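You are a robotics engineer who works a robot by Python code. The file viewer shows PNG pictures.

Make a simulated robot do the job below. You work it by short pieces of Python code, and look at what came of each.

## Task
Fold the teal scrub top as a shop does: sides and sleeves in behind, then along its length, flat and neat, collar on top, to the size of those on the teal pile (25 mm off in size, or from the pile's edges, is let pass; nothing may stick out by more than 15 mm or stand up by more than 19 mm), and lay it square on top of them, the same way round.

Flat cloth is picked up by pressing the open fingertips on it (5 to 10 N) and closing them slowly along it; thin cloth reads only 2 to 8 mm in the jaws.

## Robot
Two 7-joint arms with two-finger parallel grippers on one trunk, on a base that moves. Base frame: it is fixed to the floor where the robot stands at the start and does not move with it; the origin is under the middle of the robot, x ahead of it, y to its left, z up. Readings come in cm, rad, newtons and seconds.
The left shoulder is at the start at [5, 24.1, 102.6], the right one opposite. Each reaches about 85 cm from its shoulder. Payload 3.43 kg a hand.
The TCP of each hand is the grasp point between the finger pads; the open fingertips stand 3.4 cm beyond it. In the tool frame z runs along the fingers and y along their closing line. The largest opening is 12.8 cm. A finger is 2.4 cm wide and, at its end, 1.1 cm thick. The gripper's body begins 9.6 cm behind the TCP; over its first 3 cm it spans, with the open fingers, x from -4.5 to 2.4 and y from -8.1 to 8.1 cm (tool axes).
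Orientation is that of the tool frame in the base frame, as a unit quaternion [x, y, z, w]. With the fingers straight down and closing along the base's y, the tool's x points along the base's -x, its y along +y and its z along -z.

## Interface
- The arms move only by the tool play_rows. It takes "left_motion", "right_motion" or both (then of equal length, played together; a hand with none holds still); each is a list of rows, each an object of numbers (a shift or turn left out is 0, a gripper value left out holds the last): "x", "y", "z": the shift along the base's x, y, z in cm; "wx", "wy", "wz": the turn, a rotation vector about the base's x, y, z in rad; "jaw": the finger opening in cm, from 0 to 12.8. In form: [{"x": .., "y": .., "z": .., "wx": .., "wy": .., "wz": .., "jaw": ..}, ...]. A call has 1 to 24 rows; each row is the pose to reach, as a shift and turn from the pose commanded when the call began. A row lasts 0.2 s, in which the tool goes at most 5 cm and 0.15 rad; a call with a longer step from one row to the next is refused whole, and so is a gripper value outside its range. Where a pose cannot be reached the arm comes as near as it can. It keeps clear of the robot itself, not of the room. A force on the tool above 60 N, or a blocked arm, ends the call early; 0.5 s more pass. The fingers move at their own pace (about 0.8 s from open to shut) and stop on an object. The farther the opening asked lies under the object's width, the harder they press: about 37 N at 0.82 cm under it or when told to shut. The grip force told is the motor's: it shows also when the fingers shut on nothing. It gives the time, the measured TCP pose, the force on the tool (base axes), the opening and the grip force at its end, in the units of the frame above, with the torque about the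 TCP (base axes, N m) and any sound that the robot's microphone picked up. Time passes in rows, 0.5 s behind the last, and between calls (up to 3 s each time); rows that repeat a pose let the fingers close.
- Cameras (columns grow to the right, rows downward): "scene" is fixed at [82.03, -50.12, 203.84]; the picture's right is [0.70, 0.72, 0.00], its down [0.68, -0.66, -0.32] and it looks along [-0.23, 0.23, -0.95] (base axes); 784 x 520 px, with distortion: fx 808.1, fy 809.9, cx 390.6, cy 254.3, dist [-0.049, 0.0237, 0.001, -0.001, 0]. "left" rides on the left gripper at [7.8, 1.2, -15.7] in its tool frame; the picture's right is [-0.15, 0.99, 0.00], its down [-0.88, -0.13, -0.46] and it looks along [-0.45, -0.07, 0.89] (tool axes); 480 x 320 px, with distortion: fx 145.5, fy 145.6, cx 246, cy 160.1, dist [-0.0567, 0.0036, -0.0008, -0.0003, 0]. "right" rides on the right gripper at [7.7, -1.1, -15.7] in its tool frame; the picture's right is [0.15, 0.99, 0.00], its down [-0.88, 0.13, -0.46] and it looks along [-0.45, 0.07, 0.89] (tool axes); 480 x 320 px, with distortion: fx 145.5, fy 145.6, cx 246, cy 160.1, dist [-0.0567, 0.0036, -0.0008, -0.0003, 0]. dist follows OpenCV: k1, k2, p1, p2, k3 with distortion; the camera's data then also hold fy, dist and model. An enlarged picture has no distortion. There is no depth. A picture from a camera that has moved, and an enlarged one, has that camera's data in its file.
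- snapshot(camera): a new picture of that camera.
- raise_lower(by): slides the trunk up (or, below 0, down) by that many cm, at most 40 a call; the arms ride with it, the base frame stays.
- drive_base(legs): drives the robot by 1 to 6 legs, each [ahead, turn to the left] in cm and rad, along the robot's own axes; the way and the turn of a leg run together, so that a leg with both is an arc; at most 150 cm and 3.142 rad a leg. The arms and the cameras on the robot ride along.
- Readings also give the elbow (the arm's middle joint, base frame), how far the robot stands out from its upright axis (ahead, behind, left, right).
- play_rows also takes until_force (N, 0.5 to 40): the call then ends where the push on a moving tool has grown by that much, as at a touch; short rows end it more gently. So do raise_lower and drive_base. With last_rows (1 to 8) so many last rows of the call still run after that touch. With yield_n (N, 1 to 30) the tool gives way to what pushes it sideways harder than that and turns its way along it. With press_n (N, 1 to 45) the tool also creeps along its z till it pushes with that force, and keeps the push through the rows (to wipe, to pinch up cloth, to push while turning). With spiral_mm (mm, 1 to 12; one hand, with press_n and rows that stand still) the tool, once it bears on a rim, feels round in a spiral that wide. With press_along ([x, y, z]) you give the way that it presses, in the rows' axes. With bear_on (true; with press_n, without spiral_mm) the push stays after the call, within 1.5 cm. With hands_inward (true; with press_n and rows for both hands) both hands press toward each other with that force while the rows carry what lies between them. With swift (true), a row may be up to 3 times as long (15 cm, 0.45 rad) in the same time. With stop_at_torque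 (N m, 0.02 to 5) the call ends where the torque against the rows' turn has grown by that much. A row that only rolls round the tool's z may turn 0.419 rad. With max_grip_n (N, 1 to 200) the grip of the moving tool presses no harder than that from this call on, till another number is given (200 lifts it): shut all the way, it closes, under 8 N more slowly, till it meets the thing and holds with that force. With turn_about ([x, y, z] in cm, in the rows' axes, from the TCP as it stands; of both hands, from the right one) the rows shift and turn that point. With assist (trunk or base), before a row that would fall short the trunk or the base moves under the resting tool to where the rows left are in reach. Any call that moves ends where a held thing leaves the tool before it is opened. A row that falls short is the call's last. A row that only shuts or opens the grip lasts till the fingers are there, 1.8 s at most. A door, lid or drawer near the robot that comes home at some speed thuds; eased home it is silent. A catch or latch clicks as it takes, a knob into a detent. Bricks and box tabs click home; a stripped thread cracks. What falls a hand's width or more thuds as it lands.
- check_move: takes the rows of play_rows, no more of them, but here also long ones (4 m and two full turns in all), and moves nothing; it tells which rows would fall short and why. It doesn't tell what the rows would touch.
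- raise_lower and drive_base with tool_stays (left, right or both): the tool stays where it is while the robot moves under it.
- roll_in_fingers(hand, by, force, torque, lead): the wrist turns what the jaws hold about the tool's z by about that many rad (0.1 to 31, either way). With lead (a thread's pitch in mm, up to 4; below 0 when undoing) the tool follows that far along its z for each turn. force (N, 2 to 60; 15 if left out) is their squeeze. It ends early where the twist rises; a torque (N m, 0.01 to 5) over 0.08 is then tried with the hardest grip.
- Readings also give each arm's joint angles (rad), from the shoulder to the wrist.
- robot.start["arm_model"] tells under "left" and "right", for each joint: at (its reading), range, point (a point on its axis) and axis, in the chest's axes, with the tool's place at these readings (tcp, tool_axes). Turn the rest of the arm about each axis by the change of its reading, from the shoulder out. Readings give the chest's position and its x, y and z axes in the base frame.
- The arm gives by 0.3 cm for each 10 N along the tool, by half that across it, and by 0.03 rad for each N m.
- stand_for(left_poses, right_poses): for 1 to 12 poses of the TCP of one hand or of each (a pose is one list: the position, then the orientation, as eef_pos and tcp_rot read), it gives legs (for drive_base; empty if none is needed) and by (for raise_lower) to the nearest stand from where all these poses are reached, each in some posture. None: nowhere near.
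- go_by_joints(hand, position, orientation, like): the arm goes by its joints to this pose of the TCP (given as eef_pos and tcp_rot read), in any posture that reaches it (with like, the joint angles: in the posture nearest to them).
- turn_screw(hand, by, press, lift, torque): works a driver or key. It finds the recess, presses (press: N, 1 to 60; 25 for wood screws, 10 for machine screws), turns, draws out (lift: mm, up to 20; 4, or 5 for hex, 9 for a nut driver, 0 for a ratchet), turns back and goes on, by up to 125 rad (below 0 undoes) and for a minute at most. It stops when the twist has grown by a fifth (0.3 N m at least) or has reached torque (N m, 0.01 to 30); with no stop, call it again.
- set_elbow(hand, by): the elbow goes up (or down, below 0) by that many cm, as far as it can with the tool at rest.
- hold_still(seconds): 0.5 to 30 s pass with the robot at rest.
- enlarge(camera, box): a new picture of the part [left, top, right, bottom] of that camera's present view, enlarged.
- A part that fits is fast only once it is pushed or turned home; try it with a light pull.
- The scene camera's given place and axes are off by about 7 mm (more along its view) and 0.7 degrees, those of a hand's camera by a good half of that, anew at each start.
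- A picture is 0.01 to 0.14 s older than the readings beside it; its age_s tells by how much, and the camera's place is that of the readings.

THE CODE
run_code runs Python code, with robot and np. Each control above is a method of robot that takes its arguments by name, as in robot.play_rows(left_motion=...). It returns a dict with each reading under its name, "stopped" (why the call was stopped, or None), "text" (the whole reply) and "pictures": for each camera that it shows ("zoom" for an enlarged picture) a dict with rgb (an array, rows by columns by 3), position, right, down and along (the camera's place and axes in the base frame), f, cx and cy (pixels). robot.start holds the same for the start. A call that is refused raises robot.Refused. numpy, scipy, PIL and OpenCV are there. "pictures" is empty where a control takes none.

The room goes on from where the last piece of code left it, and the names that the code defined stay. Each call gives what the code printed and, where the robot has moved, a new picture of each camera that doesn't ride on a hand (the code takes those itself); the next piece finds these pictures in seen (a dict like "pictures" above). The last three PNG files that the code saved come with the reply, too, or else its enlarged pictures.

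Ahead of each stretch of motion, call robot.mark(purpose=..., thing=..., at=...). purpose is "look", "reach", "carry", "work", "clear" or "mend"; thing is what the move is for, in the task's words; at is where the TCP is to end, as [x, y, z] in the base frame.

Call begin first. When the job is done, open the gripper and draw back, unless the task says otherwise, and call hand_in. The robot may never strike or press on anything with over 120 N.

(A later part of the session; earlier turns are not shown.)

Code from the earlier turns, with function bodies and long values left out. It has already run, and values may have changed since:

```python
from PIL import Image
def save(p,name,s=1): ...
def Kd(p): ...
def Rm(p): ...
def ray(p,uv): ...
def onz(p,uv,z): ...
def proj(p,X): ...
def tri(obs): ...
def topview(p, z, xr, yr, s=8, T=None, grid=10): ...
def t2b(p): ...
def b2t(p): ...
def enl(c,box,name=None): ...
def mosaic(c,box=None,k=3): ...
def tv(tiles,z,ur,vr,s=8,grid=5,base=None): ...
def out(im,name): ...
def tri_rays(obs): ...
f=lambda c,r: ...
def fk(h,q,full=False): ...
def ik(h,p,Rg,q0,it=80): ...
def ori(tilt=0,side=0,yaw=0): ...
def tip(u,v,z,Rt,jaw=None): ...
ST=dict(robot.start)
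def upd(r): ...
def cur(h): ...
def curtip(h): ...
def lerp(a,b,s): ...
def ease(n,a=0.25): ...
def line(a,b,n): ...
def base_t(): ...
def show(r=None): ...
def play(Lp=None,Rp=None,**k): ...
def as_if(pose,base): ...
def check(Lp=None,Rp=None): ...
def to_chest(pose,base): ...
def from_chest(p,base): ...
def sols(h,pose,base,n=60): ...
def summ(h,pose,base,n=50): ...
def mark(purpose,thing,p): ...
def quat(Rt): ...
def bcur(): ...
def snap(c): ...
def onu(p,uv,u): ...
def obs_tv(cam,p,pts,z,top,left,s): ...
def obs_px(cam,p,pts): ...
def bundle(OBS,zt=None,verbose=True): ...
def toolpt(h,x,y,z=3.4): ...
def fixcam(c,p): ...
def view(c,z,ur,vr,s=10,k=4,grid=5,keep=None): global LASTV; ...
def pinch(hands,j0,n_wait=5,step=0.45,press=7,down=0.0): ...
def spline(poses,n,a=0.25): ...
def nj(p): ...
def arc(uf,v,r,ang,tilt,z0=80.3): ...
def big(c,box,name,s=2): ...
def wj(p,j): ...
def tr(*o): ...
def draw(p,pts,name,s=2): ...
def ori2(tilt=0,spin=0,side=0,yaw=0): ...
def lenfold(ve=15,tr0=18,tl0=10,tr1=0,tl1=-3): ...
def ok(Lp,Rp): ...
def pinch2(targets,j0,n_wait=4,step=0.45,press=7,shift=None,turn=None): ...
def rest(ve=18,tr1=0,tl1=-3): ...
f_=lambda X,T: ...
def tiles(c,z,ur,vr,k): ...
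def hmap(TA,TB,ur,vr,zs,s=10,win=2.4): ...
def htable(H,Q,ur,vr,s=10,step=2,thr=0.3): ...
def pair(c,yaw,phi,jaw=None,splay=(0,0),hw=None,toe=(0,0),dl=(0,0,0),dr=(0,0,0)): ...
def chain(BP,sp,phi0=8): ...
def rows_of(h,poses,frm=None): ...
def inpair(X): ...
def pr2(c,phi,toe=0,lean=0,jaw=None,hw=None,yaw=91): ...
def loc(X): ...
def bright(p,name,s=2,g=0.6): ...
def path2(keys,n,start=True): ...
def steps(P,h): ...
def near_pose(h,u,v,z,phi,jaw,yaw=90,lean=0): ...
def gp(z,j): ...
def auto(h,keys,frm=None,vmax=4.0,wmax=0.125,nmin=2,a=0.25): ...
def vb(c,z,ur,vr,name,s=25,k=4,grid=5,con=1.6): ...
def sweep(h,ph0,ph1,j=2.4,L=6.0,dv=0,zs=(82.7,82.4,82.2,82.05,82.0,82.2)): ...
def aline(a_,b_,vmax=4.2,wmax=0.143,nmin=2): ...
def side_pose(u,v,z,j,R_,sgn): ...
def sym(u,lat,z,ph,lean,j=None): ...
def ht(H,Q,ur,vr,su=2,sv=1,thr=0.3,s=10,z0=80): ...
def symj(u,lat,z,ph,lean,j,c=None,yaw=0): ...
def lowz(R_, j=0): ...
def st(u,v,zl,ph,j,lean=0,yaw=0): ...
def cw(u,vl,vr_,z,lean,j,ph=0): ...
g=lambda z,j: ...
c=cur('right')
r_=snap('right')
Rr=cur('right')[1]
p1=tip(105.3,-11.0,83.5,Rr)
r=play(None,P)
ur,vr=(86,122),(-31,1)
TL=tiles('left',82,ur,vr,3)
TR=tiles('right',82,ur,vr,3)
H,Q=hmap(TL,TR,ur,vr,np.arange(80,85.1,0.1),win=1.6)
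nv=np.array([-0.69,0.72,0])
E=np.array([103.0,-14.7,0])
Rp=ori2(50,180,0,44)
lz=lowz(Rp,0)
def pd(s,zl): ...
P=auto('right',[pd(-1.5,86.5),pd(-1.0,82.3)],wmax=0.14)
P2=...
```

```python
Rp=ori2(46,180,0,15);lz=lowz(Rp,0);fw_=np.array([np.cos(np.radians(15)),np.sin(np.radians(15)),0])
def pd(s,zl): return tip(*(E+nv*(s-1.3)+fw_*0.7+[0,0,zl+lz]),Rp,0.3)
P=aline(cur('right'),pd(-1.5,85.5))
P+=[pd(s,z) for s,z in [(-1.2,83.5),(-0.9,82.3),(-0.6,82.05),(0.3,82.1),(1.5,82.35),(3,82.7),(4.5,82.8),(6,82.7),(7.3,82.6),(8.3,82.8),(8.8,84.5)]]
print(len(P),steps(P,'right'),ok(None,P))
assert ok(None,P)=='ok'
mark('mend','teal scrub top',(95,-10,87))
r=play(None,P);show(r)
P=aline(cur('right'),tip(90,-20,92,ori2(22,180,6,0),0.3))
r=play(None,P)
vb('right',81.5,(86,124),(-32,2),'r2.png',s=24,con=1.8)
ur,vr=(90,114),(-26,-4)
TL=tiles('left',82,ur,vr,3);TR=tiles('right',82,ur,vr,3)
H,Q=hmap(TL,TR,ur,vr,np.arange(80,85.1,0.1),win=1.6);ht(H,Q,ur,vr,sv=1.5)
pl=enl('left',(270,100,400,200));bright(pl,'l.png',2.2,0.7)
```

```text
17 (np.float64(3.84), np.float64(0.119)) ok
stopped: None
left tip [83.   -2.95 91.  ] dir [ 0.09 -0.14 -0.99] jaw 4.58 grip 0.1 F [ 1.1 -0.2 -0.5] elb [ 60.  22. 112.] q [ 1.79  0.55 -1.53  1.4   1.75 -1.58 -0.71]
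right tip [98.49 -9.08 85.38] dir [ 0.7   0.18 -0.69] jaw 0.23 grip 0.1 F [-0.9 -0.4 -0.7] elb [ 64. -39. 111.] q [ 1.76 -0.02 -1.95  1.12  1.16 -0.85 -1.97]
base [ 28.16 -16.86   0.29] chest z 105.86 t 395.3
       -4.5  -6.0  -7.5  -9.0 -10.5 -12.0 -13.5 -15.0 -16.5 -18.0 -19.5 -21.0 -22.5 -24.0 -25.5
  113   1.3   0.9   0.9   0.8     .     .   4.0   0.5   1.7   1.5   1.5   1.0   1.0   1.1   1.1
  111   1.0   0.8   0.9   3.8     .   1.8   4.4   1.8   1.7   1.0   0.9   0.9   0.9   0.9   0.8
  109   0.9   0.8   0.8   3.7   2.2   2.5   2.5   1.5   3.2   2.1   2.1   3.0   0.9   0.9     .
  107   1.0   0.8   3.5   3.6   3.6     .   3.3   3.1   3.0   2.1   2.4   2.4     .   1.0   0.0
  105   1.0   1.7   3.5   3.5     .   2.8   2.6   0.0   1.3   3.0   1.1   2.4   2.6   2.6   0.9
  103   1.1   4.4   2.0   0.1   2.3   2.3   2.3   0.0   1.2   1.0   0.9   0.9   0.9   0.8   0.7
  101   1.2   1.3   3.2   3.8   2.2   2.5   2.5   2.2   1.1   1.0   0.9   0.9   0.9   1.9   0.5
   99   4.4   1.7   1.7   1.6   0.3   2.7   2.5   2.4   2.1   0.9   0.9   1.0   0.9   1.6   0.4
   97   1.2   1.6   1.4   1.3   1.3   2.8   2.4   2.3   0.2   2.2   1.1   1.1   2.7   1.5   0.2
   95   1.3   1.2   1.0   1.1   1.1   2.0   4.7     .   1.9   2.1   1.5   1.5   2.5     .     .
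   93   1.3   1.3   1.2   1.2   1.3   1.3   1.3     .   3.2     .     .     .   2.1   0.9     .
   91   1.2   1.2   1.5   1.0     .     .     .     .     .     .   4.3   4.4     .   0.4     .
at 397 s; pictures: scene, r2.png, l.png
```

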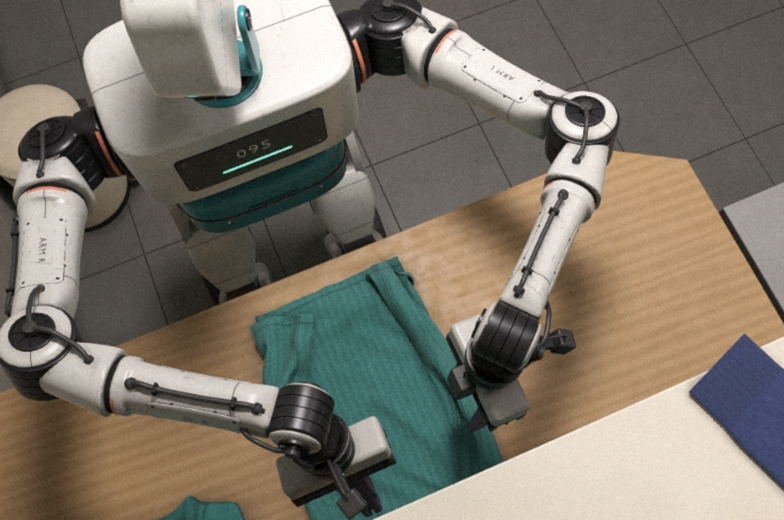

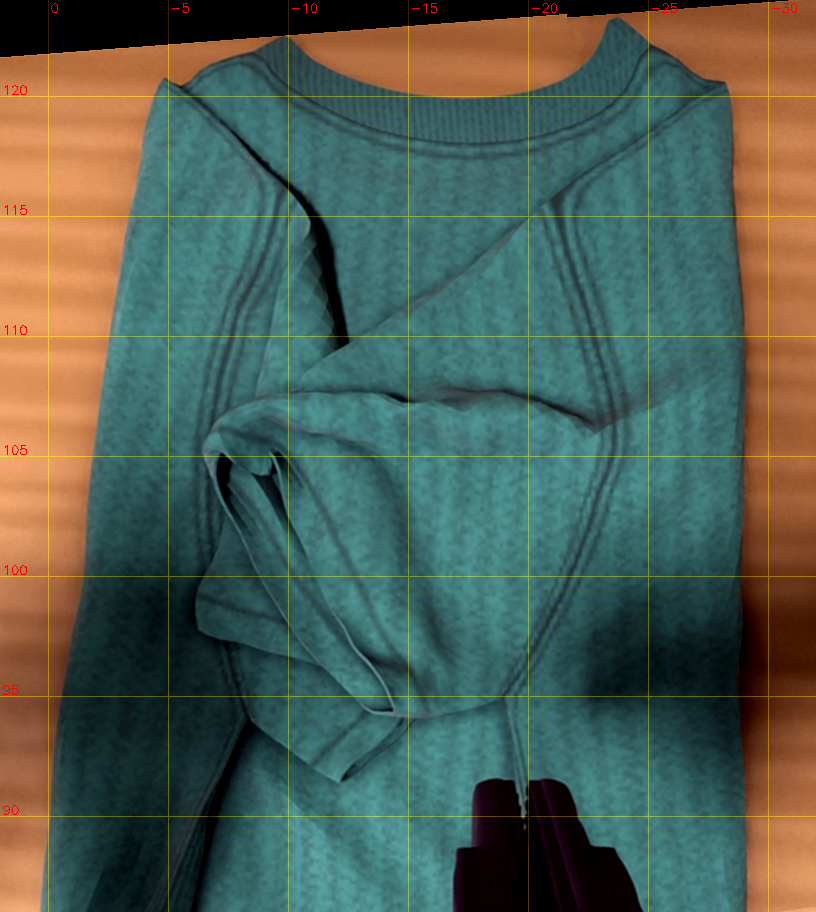

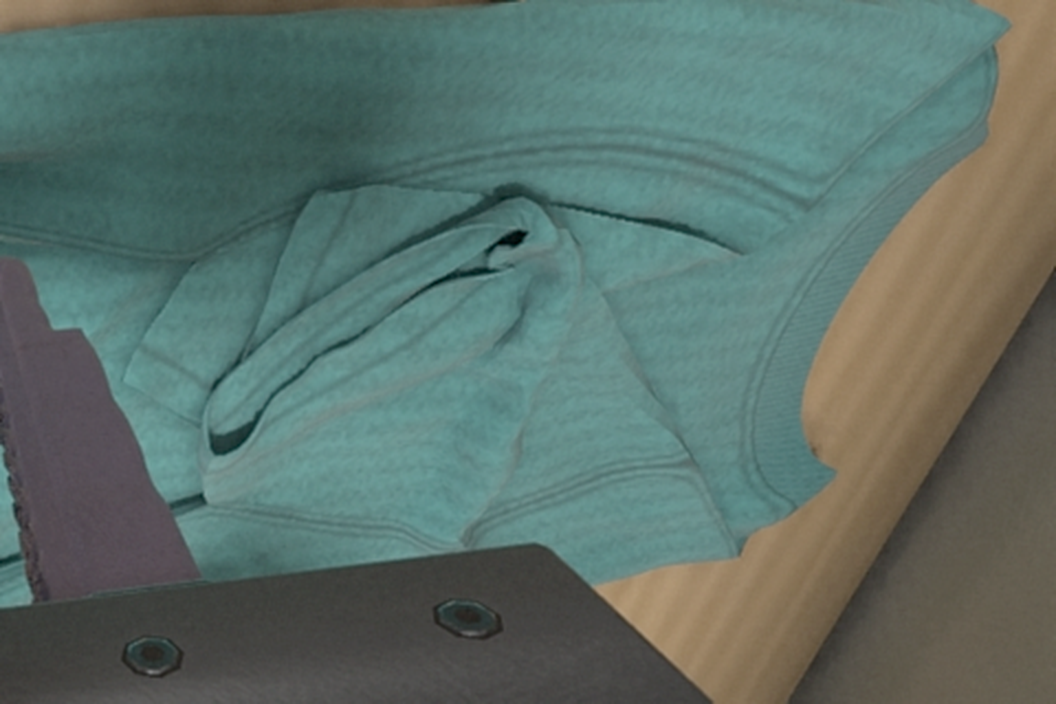

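```python
k=cw(80,-1,-27,91,8,4.5,ph=3)
b=aline(cur('right'),k[1]);a=line(cur('left'),k[0],len(b))
print(len(b),ok(a,b))
mark('mend','teal scrub top',(80,-27,94))
r=play(a,b)
zs=np.arange(80,85.1,0.1)
ur=(56,96)
TS=tiles('scene',82,(56,91),(-32,3),4);TL=tiles('left',82,ur,(-12,3),3);TR=tiles('right',82,ur,(-32,-16),3)
H,Q=hmap(TS,TL,(56,92),(-10,2),zs,win=1.6);ht(H,Q,(56,92),(-10,2))
H,Q=hmap(TS,TR,(56,92),(-31,-17),zs,win=1.6);ht(H,Q,(56,92),(-31,-17))
vb('left',81.3,(52,100),(-14,6),'l.png',s=20,con=1.8)
vb('right',81.3,(52,100),(-34,-14),'r.png',s=20,con=1.8)
vb('scene',81,(50,92),(-38,4),'s.png',s=20,k=4,con=1.7)
```

```text
14 ok
        1.5   0.5  -0.5  -1.5  -2.5  -3.5  -4.5  -5.5  -6.5  -7.5  -8.5  -9.5
   91   0.0     .     .     .     .     .   1.1     .   1.0     .     .   3.3
   89   0.0   0.1   4.4   2.2   2.0   1.6   1.1   1.0   1.9   0.7   0.6   0.6
   87   0.1   0.3   0.4   2.9   2.7   1.3   1.2   1.9   1.9     .     .     .
   85   0.3   0.3   0.4   3.5   2.0   1.9   1.8     .     .     .     .     .
   83     .     .     .     .   0.3     .     .     .     .     .     .     .
   81     .     .     .     .   2.5   2.6   2.7   3.9   0.5   0.5   0.6   0.9
   79   0.6   0.6   0.8   2.2   2.4     .   4.6     .   0.5   0.5   0.5   0.6
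   77     .     .   0.8     .     .     .   0.9     .     .     .     .   0.6
   75   2.3   2.7     .     .   2.8   2.8   0.5     .     .     .     .     .
   73     .     .     .     .   4.9   5.0     .   5.0     .     .     .     .
   71   0.0   1.1   1.1   0.8   0.6   2.3   1.9   1.9     .     .     .     .
   69   0.2   0.8   1.0   0.5   2.8   2.8   1.8   1.8   1.8     .   2.4   2.4
   67   0.6   0.2   0.3   0.2   0.1   2.7     .   1.8   1.8     .   0.7   0.7
   65   0.4   0.3   0.3   0.2   0.2   2.5   4.1   1.8   1.8   1.8   0.8   0.7
   63   0.3   0.6   0.4   0.6   3.6   3.6   3.6     .   1.9   2.1     .   1.2
   61   0.5   0.1   0.0   1.6   1.5   5.0   3.0     .   2.0   2.0     .   1.9
   59   0.9   0.0   1.9   2.0   2.4   2.4   2.4     .   1.8   1.7     .     .
   57   3.9   4.0   0.7   0.8   1.5   2.1   2.0   2.7     .     .   5.0   0.8
      -17.5 -18.5 -19.5 -20.5 -21.5 -22.5 -23.5 -24.5 -25.5 -26.5 -27.5 -28.5 -29.5 -30.5
   91     .     .     .     .     .     .     .     .     .     .     .     .     .     .
   89   0.4   2.1   1.9   1.7     .     .     .     .     .     .     .     .     .     .
   87     .     .     .     .   2.1   1.2   1.0   0.8   0.8     .     .     .     .     .
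   85     .     .     .     .     .     .     .   1.1   0.9   0.9   0.0   0.2   0.2   0.2
   83     .     .     .     .     .     .     .   1.5   1.4   0.8     .   0.0     .     .
   81   0.3   0.5   0.6   1.2   1.3   1.3   2.8   2.9   2.9   1.2   1.3     .   5.0   4.9
   79   0.4   0.4   3.9   2.1   1.3   1.2   1.1   3.0   3.2   3.2   1.3   4.1   4.2   4.7
   77   0.4     .     .     .   1.9   1.0   1.0   1.0   0.0     .     .     .     .   5.0
   75     .     .     .     .     .     .   0.9   1.1     .   3.4   3.4   3.4   0.0   4.8
   73     .     .     .     .   4.0   4.1   1.2   1.1   0.1   2.8     .   5.0   3.0   3.0
   71     .     .   0.5   0.5   0.5   1.5   1.5   1.4   1.6   4.6     .     .     .     .
   69     .     .   0.5   0.6   0.9   1.2   1.4   2.0   2.6   3.5     .     .     .     .
   67   0.3   0.3   0.4   0.6   0.8   2.5   2.8   2.8   2.7   2.6   0.3   0.3   0.3     .
   65   0.3   0.3   1.6   1.6   2.3   2.3   2.2   2.0   2.1     .   0.4   0.3   0.2   0.2
   63   0.9   1.0   1.2   1.7   2.2   1.3   1.4   1.8   2.7   0.4   0.4   0.3   0.2   0.1
   61   1.0   1.4   1.6   1.6   1.5   1.4   1.5     .   3.0   0.6   0.5   0.4   0.1   0.0
   59     .     .     .   1.8   1.5   1.6   4.0   2.7   2.6   0.6   0.6   0.4   0.2   0.1
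   57   0.8   0.8   0.7   0.7   0.7   0.6   0.6   0.1   1.6   1.5   1.3   3.1   0.2   0.1
at 400 s; pictures: scene, l.png, r.png, s.png
```

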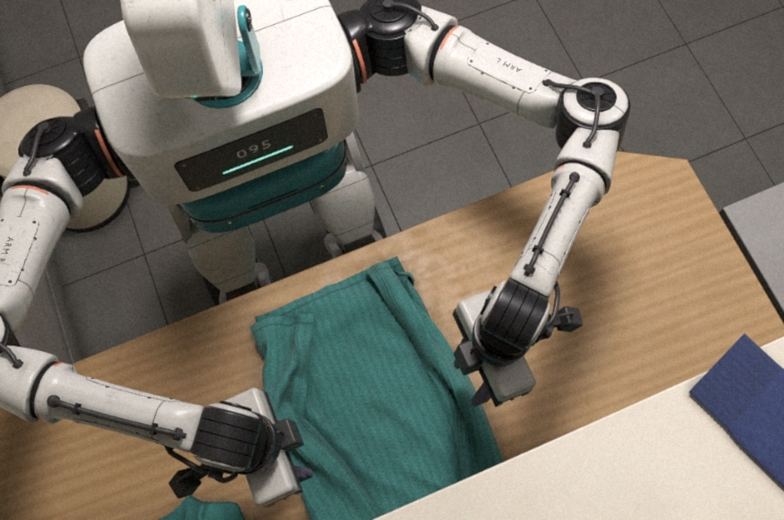

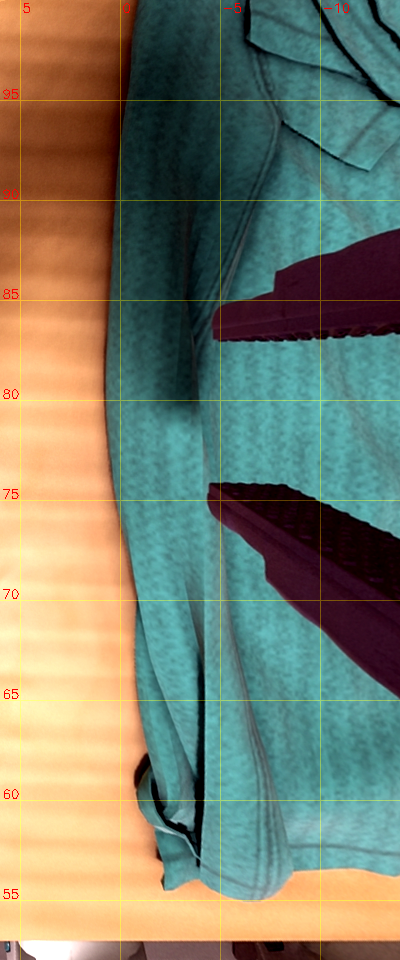

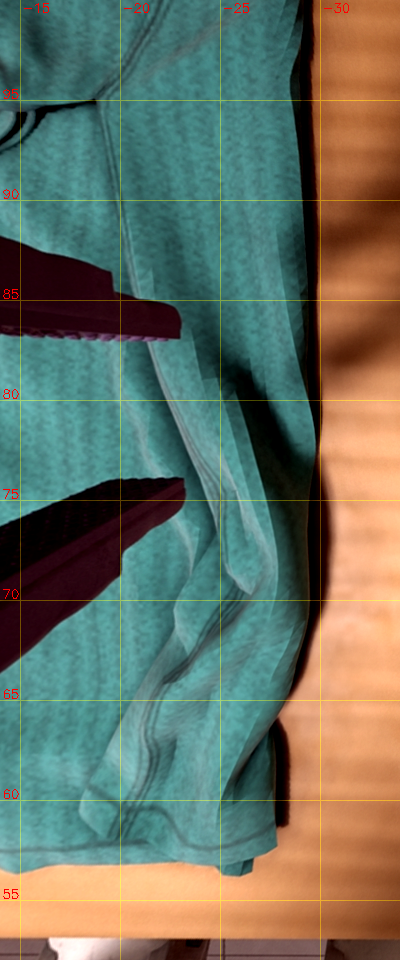

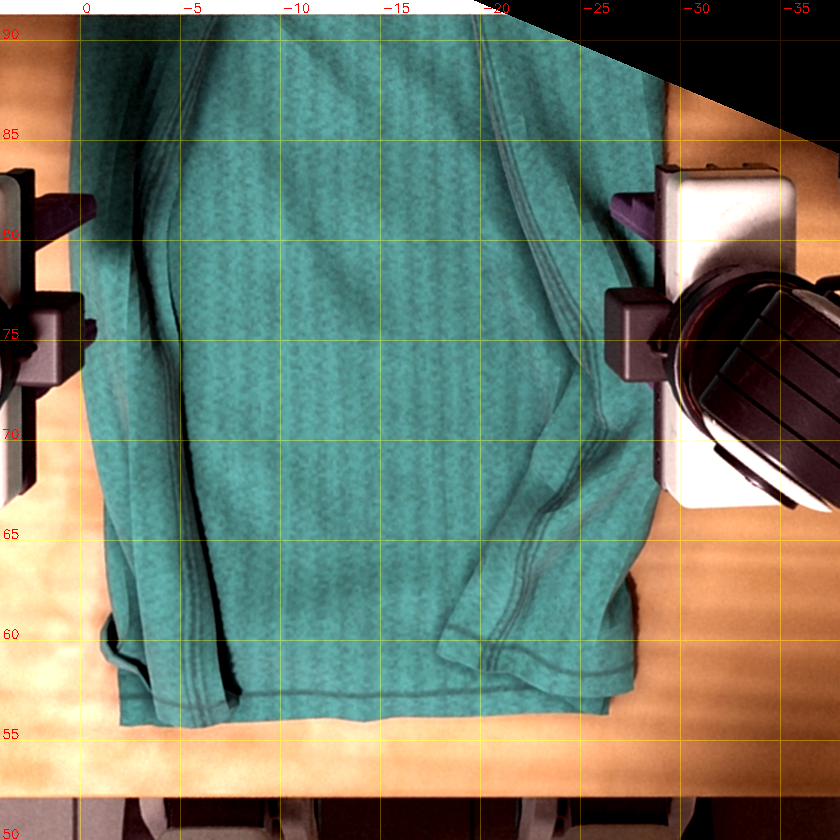

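```python
show()
vb('scene',81.5,(50,95),(-38,8),'a.png',s=20,k=4)
bright(snap('left'),'b.png');bright(snap('right'),'c.png')
```

```text
left tip [79.98 -1.   91.  ] dir [ 0.05 -0.14 -0.99] jaw 4.58 grip 0.1 F [ 1.  -0.5  0.4] elb [ 58.  24. 112.] q [ 1.79  0.64 -1.52  1.5   1.78 -1.62 -0.69]
right tip [ 80.   -26.96  90.91] dir [ 0.05  0.14 -0.99] jaw 4.42 grip 0.1 F [-0.3  0.3  0.2] elb [ 59. -54. 117.] q [ 1.99  0.48 -1.82  1.46  1.98 -1.43 -0.65]
base [ 28.16 -16.86   0.29] chest z 105.89 t 400.0
at 400 s; pictures: a.png, b.png, c.png
```

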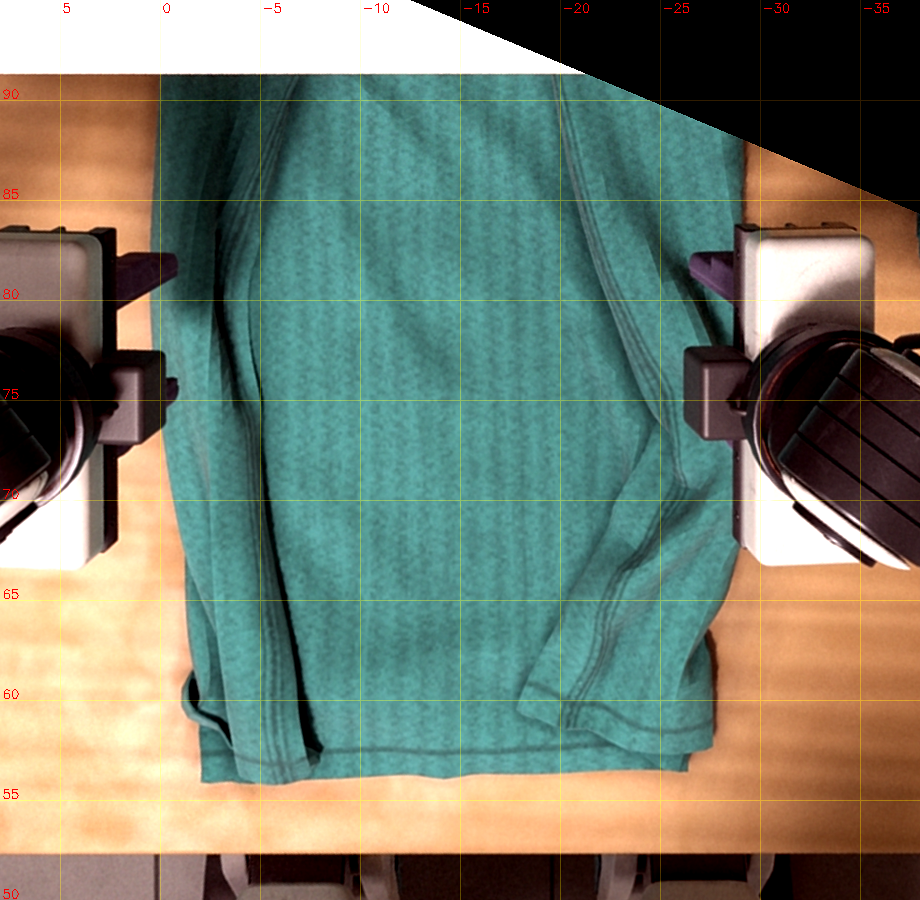

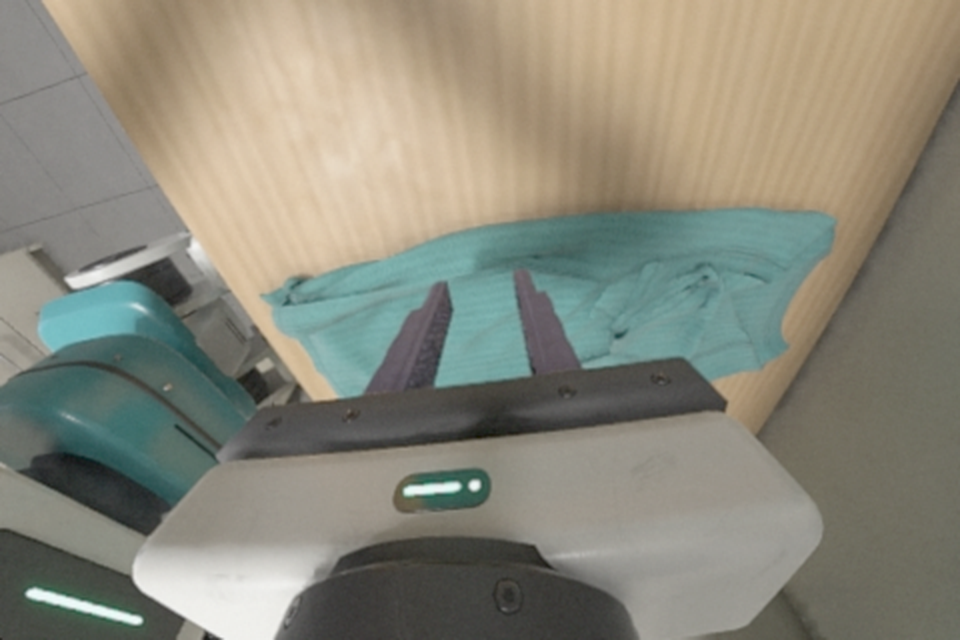

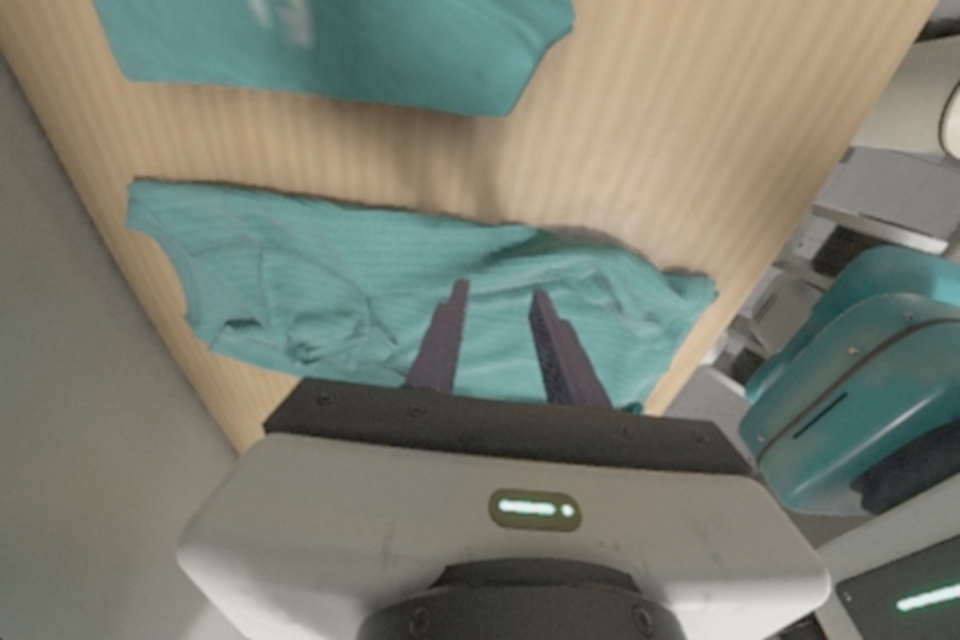

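```python
vb('scene',82,(53,92),(-12,4),'a.png',s=30,k=5,grid=5,con=1.8)
vb('scene',82,(53,92),(-33,-15),'b.png',s=30,k=5,grid=5,con=1.8)
a=Image.open('a.png');b=Image.open('b.png');c=Image.new('RGB',(a.width+b.width,a.height));c.paste(a,(0,0));c.paste(b,(a.width,0));c.save('a.png')
p=enl('left',(110,90,330,200));bright(p,'b.png',s=2,g=0.9)
p=enl('right',(170,90,390,200));bright(p,'c.png',s=2,g=0.9)
```

```text
at 400 s; pictures: a.png, b.png, c.png
```

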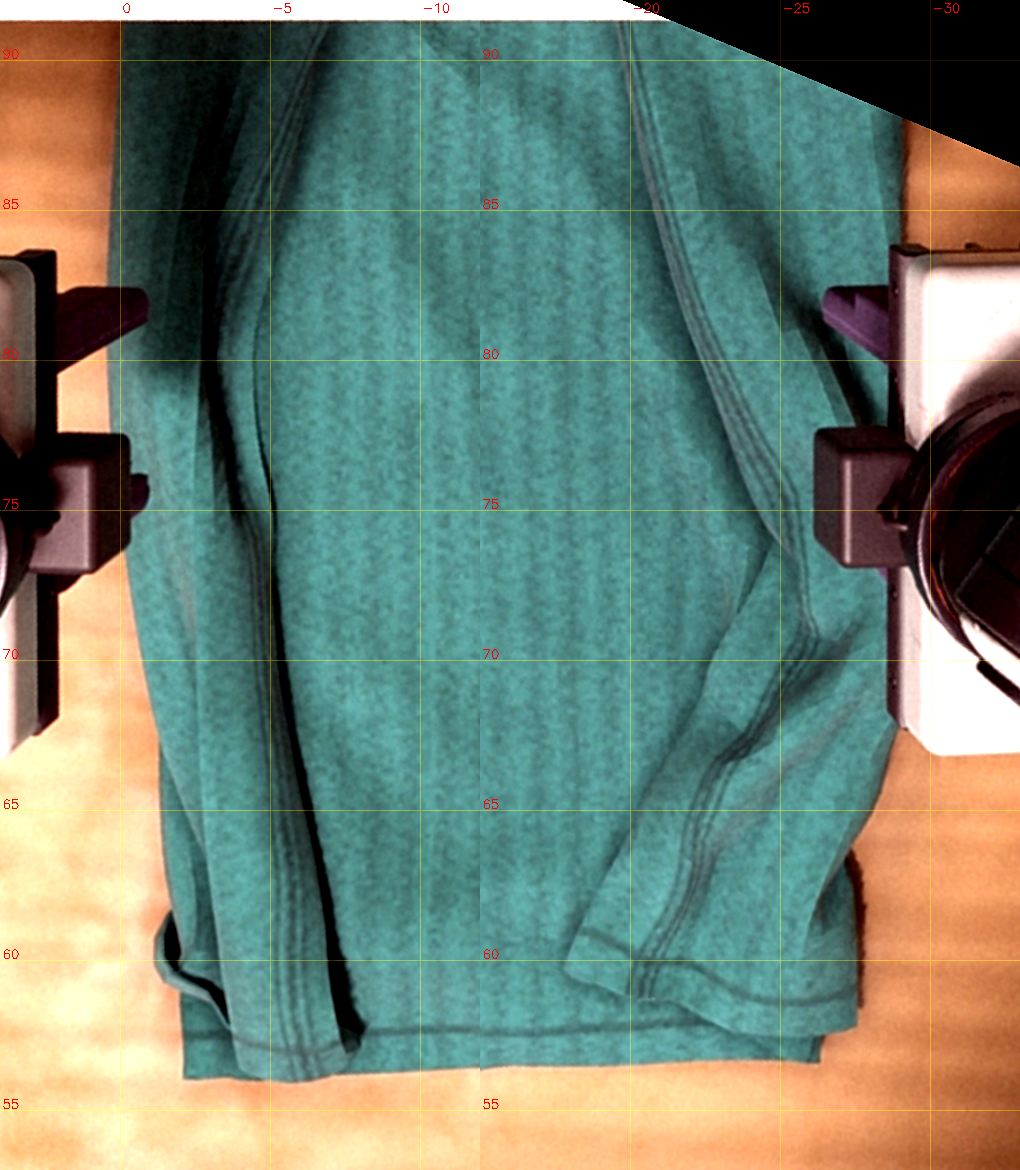

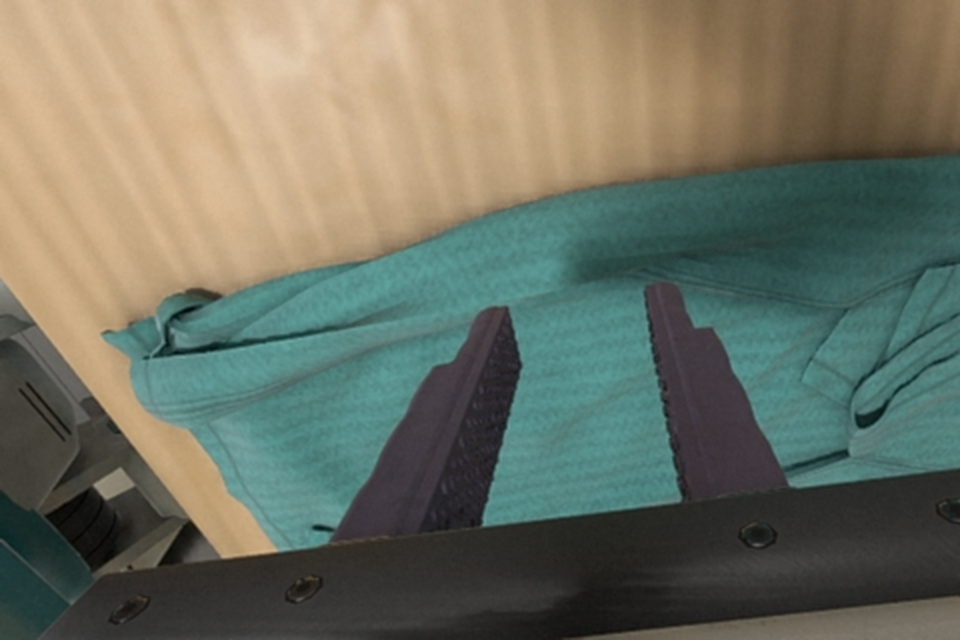

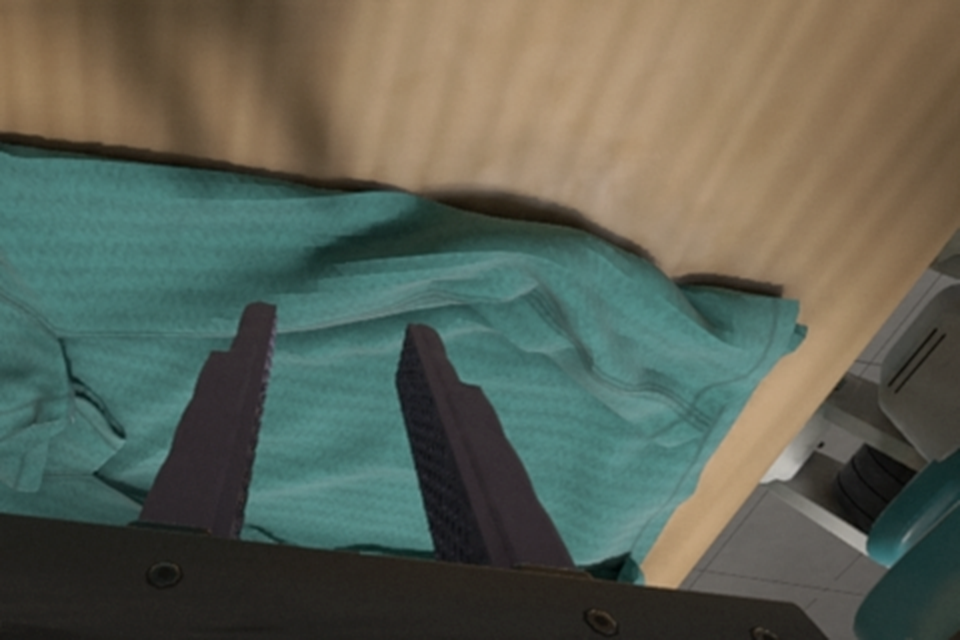

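```python
def cwl(u,v,z,lean,j,ph=0): return cw(u,v,0,z,lean,j,ph)[0]
def cwr(u,v,z,lean,j,ph=0): return cw(u,0,v,z,lean,j,ph)[1]
mark('mend','side flaps of the teal scrub top',(81,-4.5,84.3))
L=spline([cur('left'),cwl(81,-4.4,85,10,4.5),cwl(81,-4.6,82.5,10,4.5),cwl(81,-4.6,80.95,10,4.5)],9)
R=spline([cur('right'),cwr(73,-26.3,85,10,4.5),cwr(72.5,-25.4,82.7,10,4.5),cwr(72.5,-24.0,80.95,10,4.5)],9)
print(steps(L,'left'),steps(R,'right'),ok(L,R))
r=play(L,R);show(r)
vb('scene',81.5,(50,95),(-38,8),'a.png',s=20,k=4)
p=enl('left',(150,100,330,220));bright(p,'b.png',s=2,g=0.9)
p=enl('right',(160,100,340,220));bright(p,'c.png',s=2,g=0.9)
```

```text
(np.float64(2.8), np.float64(0.025)) (np.float64(3.61), np.float64(0.024)) ok
stopped: None
left tip [81.02 -4.64 80.96] dir [ 0.   -0.18 -0.98] jaw 4.28 grip 0.1 F [ 0.1  0.  -1.5] elb [ 60.  22. 107.] q [ 1.61  0.56 -1.58  1.44  1.71 -1.45 -0.69]
right tip [ 72.46 -24.    80.98] dir [ 0.    0.17 -0.98] jaw 4.42 grip 0.0 F [-1.5 -2.   1.2] elb [ 60. -55. 114.] q [ 1.87  0.54 -1.9   1.8   1.85 -1.19 -0.4 ]
base [ 28.16 -16.86   0.29] chest z 106.09 t 402.4
at 402 s; pictures: scene, a.png, b.png, c.png
```

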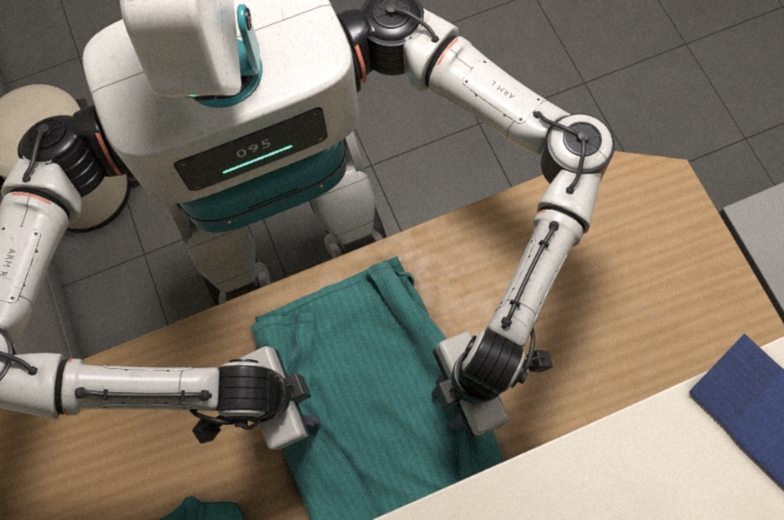

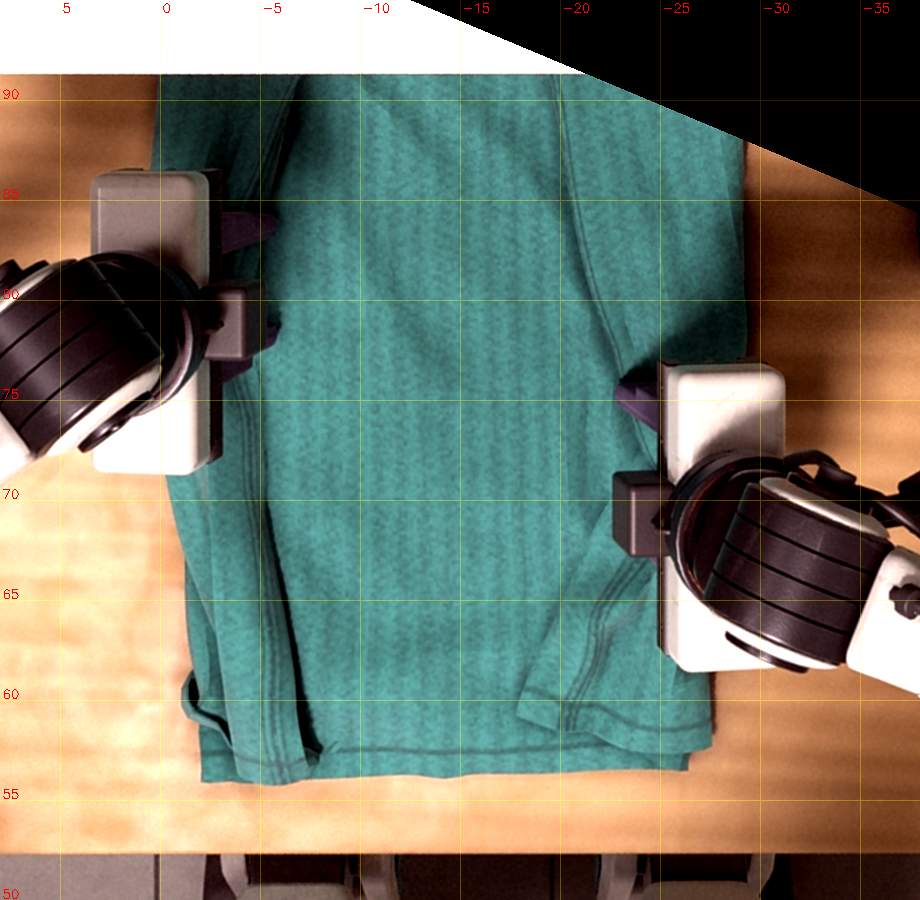

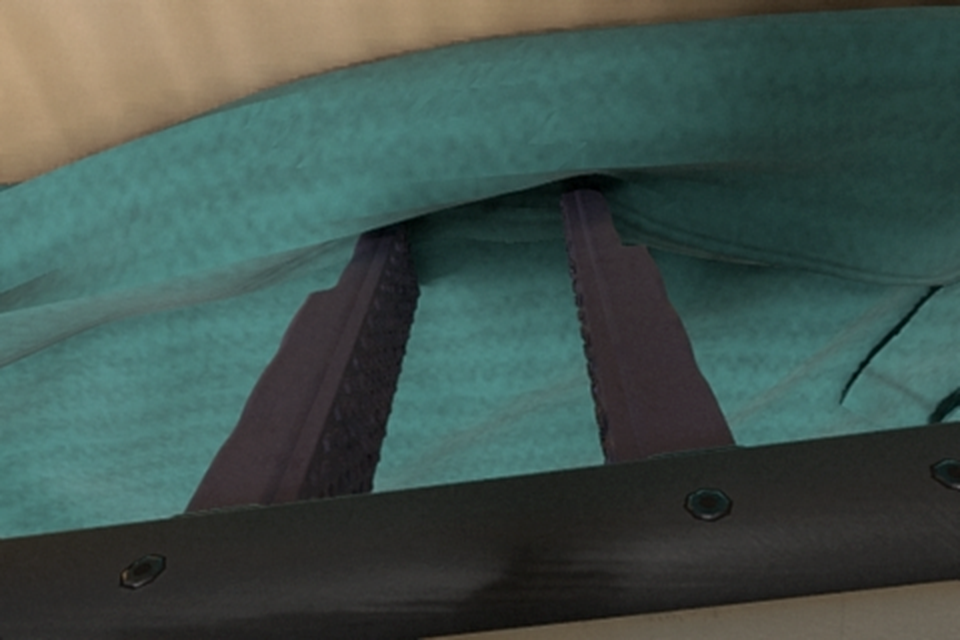

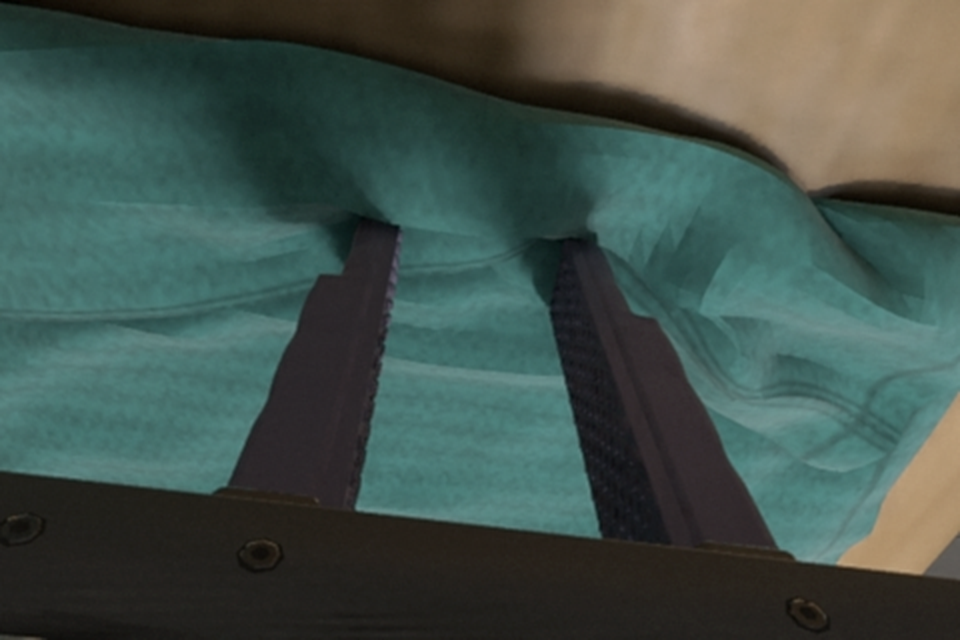

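```python
js=[3.9,3.45,3.0,2.55,2.1,1.65,1.2,0.7,0.7,0.7]
L=[cwl(81,-4.6,80.85,10,j) for j in js]+[cwl(81,-4.9,81.5,10,0.7),cwl(81,-5.4,82.3,10,0.7),cwl(81,-6.0,82.9,10,0.7)]
R=[cwr(72.5,-24.0,80.85,10,j) for j in js]+[cwr(72.5,-23.8,81.5,10,0.7),cwr(72.4,-23.5,82.3,10,0.7),cwr(72.3,-23.1,82.9,10,0.7)]
r=play(L,R);show(r)
vb('scene',81.5,(50,95),(-38,8),'a.png',s=20,k=4)
p=enl('left',(150,100,330,220));bright(p,'b.png',s=2,g=0.9)
p=enl('right',(160,100,340,220));bright(p,'c.png',s=2,g=0.9)
```

```text
stopped: None
left tip [81.01 -5.95 82.93] dir [ 0.   -0.17 -0.99] jaw 0.7 grip 0.5 F [0.3 0.6 0. ] elb [ 61.  21. 108.] q [ 1.63  0.52 -1.56  1.42  1.73 -1.49 -0.67]
right tip [ 72.31 -23.09  82.83] dir [ 0.    0.18 -0.98] jaw 0.68 grip 0.2 F [-0.6  0.3 -0.5] elb [ 60. -55. 114.] q [ 1.89  0.52 -1.86  1.78  1.88 -1.23 -0.39]
base [ 28.16 -16.86   0.29] chest z 106.09 t 407.1
at 407 s; pictures: scene, a.png, b.png, c.png
```

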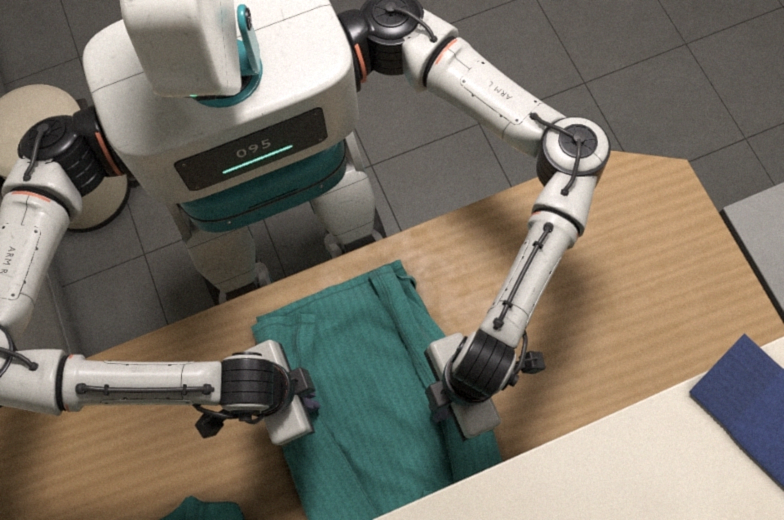

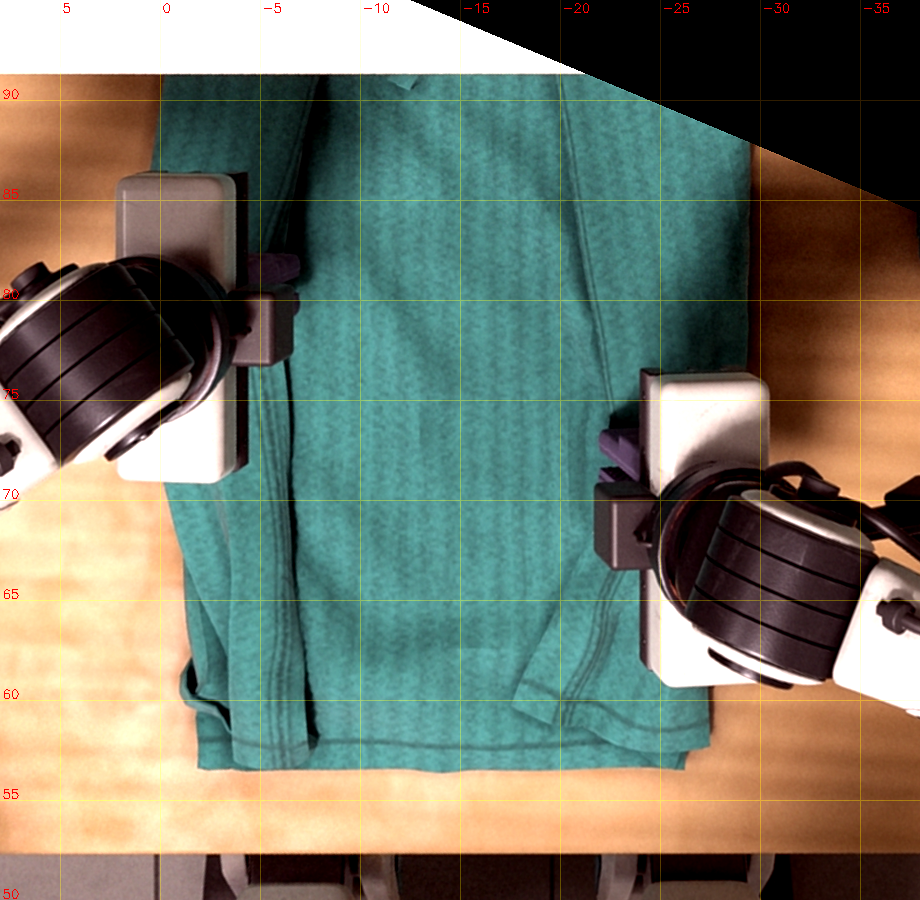

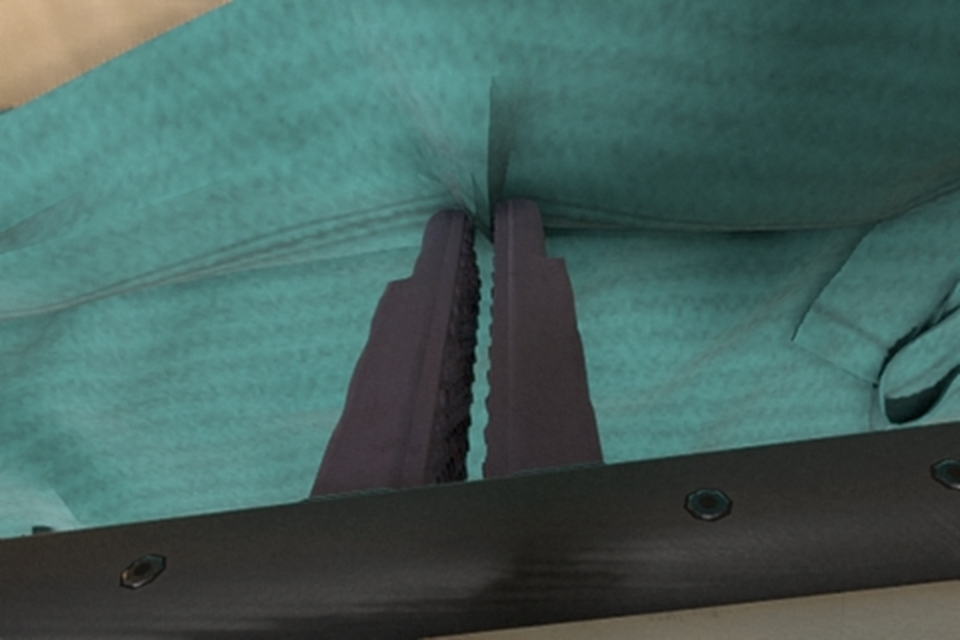

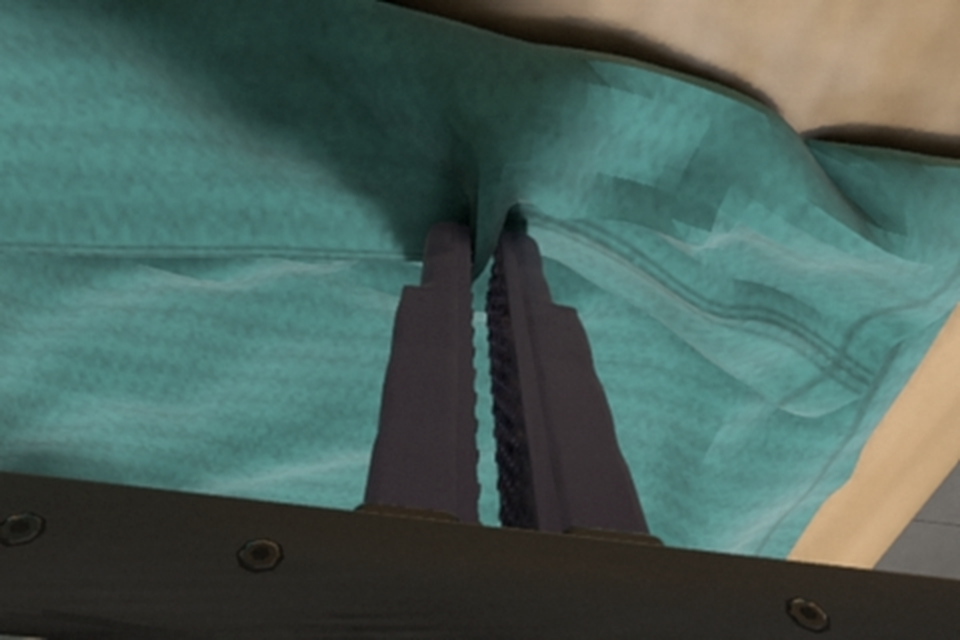

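```python
L=line(wj(cur('left'),0.38),cwl(81.5,-10.5,82.6,12,0.38),8)
R=line(wj(cur('right'),0.38),cwr(72.0,-20.6,82.4,12,0.38),8)
print(ok(L,R))
r=play(L,R);show(r)
vb('scene',81.5,(50,95),(-38,8),'a.png',s=20,k=4)
p=enl('left',(90,60,390,260));bright(p,'b.png',s=2,g=0.9)
p=enl('right',(100,60,400,260));bright(p,'c.png',s=2,g=0.9)
```

```text
ok
stopped: None
left tip [ 81.49 -10.51  82.52] dir [-0.   -0.2  -0.98] jaw 0.53 grip 3.9 F [ 0.7  0.1 -1. ] elb [ 62.  18. 108.] q [ 1.63  0.41 -1.57  1.35  1.74 -1.45 -0.64]
right tip [ 72.04 -20.59  82.46] dir [-0.01  0.21 -0.98] jaw 0.4 grip 4.3 F [-1.4 -0.1  0.7] elb [ 60. -53. 114.] q [ 1.88  0.47 -1.86  1.76  1.9  -1.19 -0.36]
base [ 28.16 -16.86   0.29] chest z 105.85 t 409.3
at 416 s; pictures: scene, a.png, b.png, c.png
```

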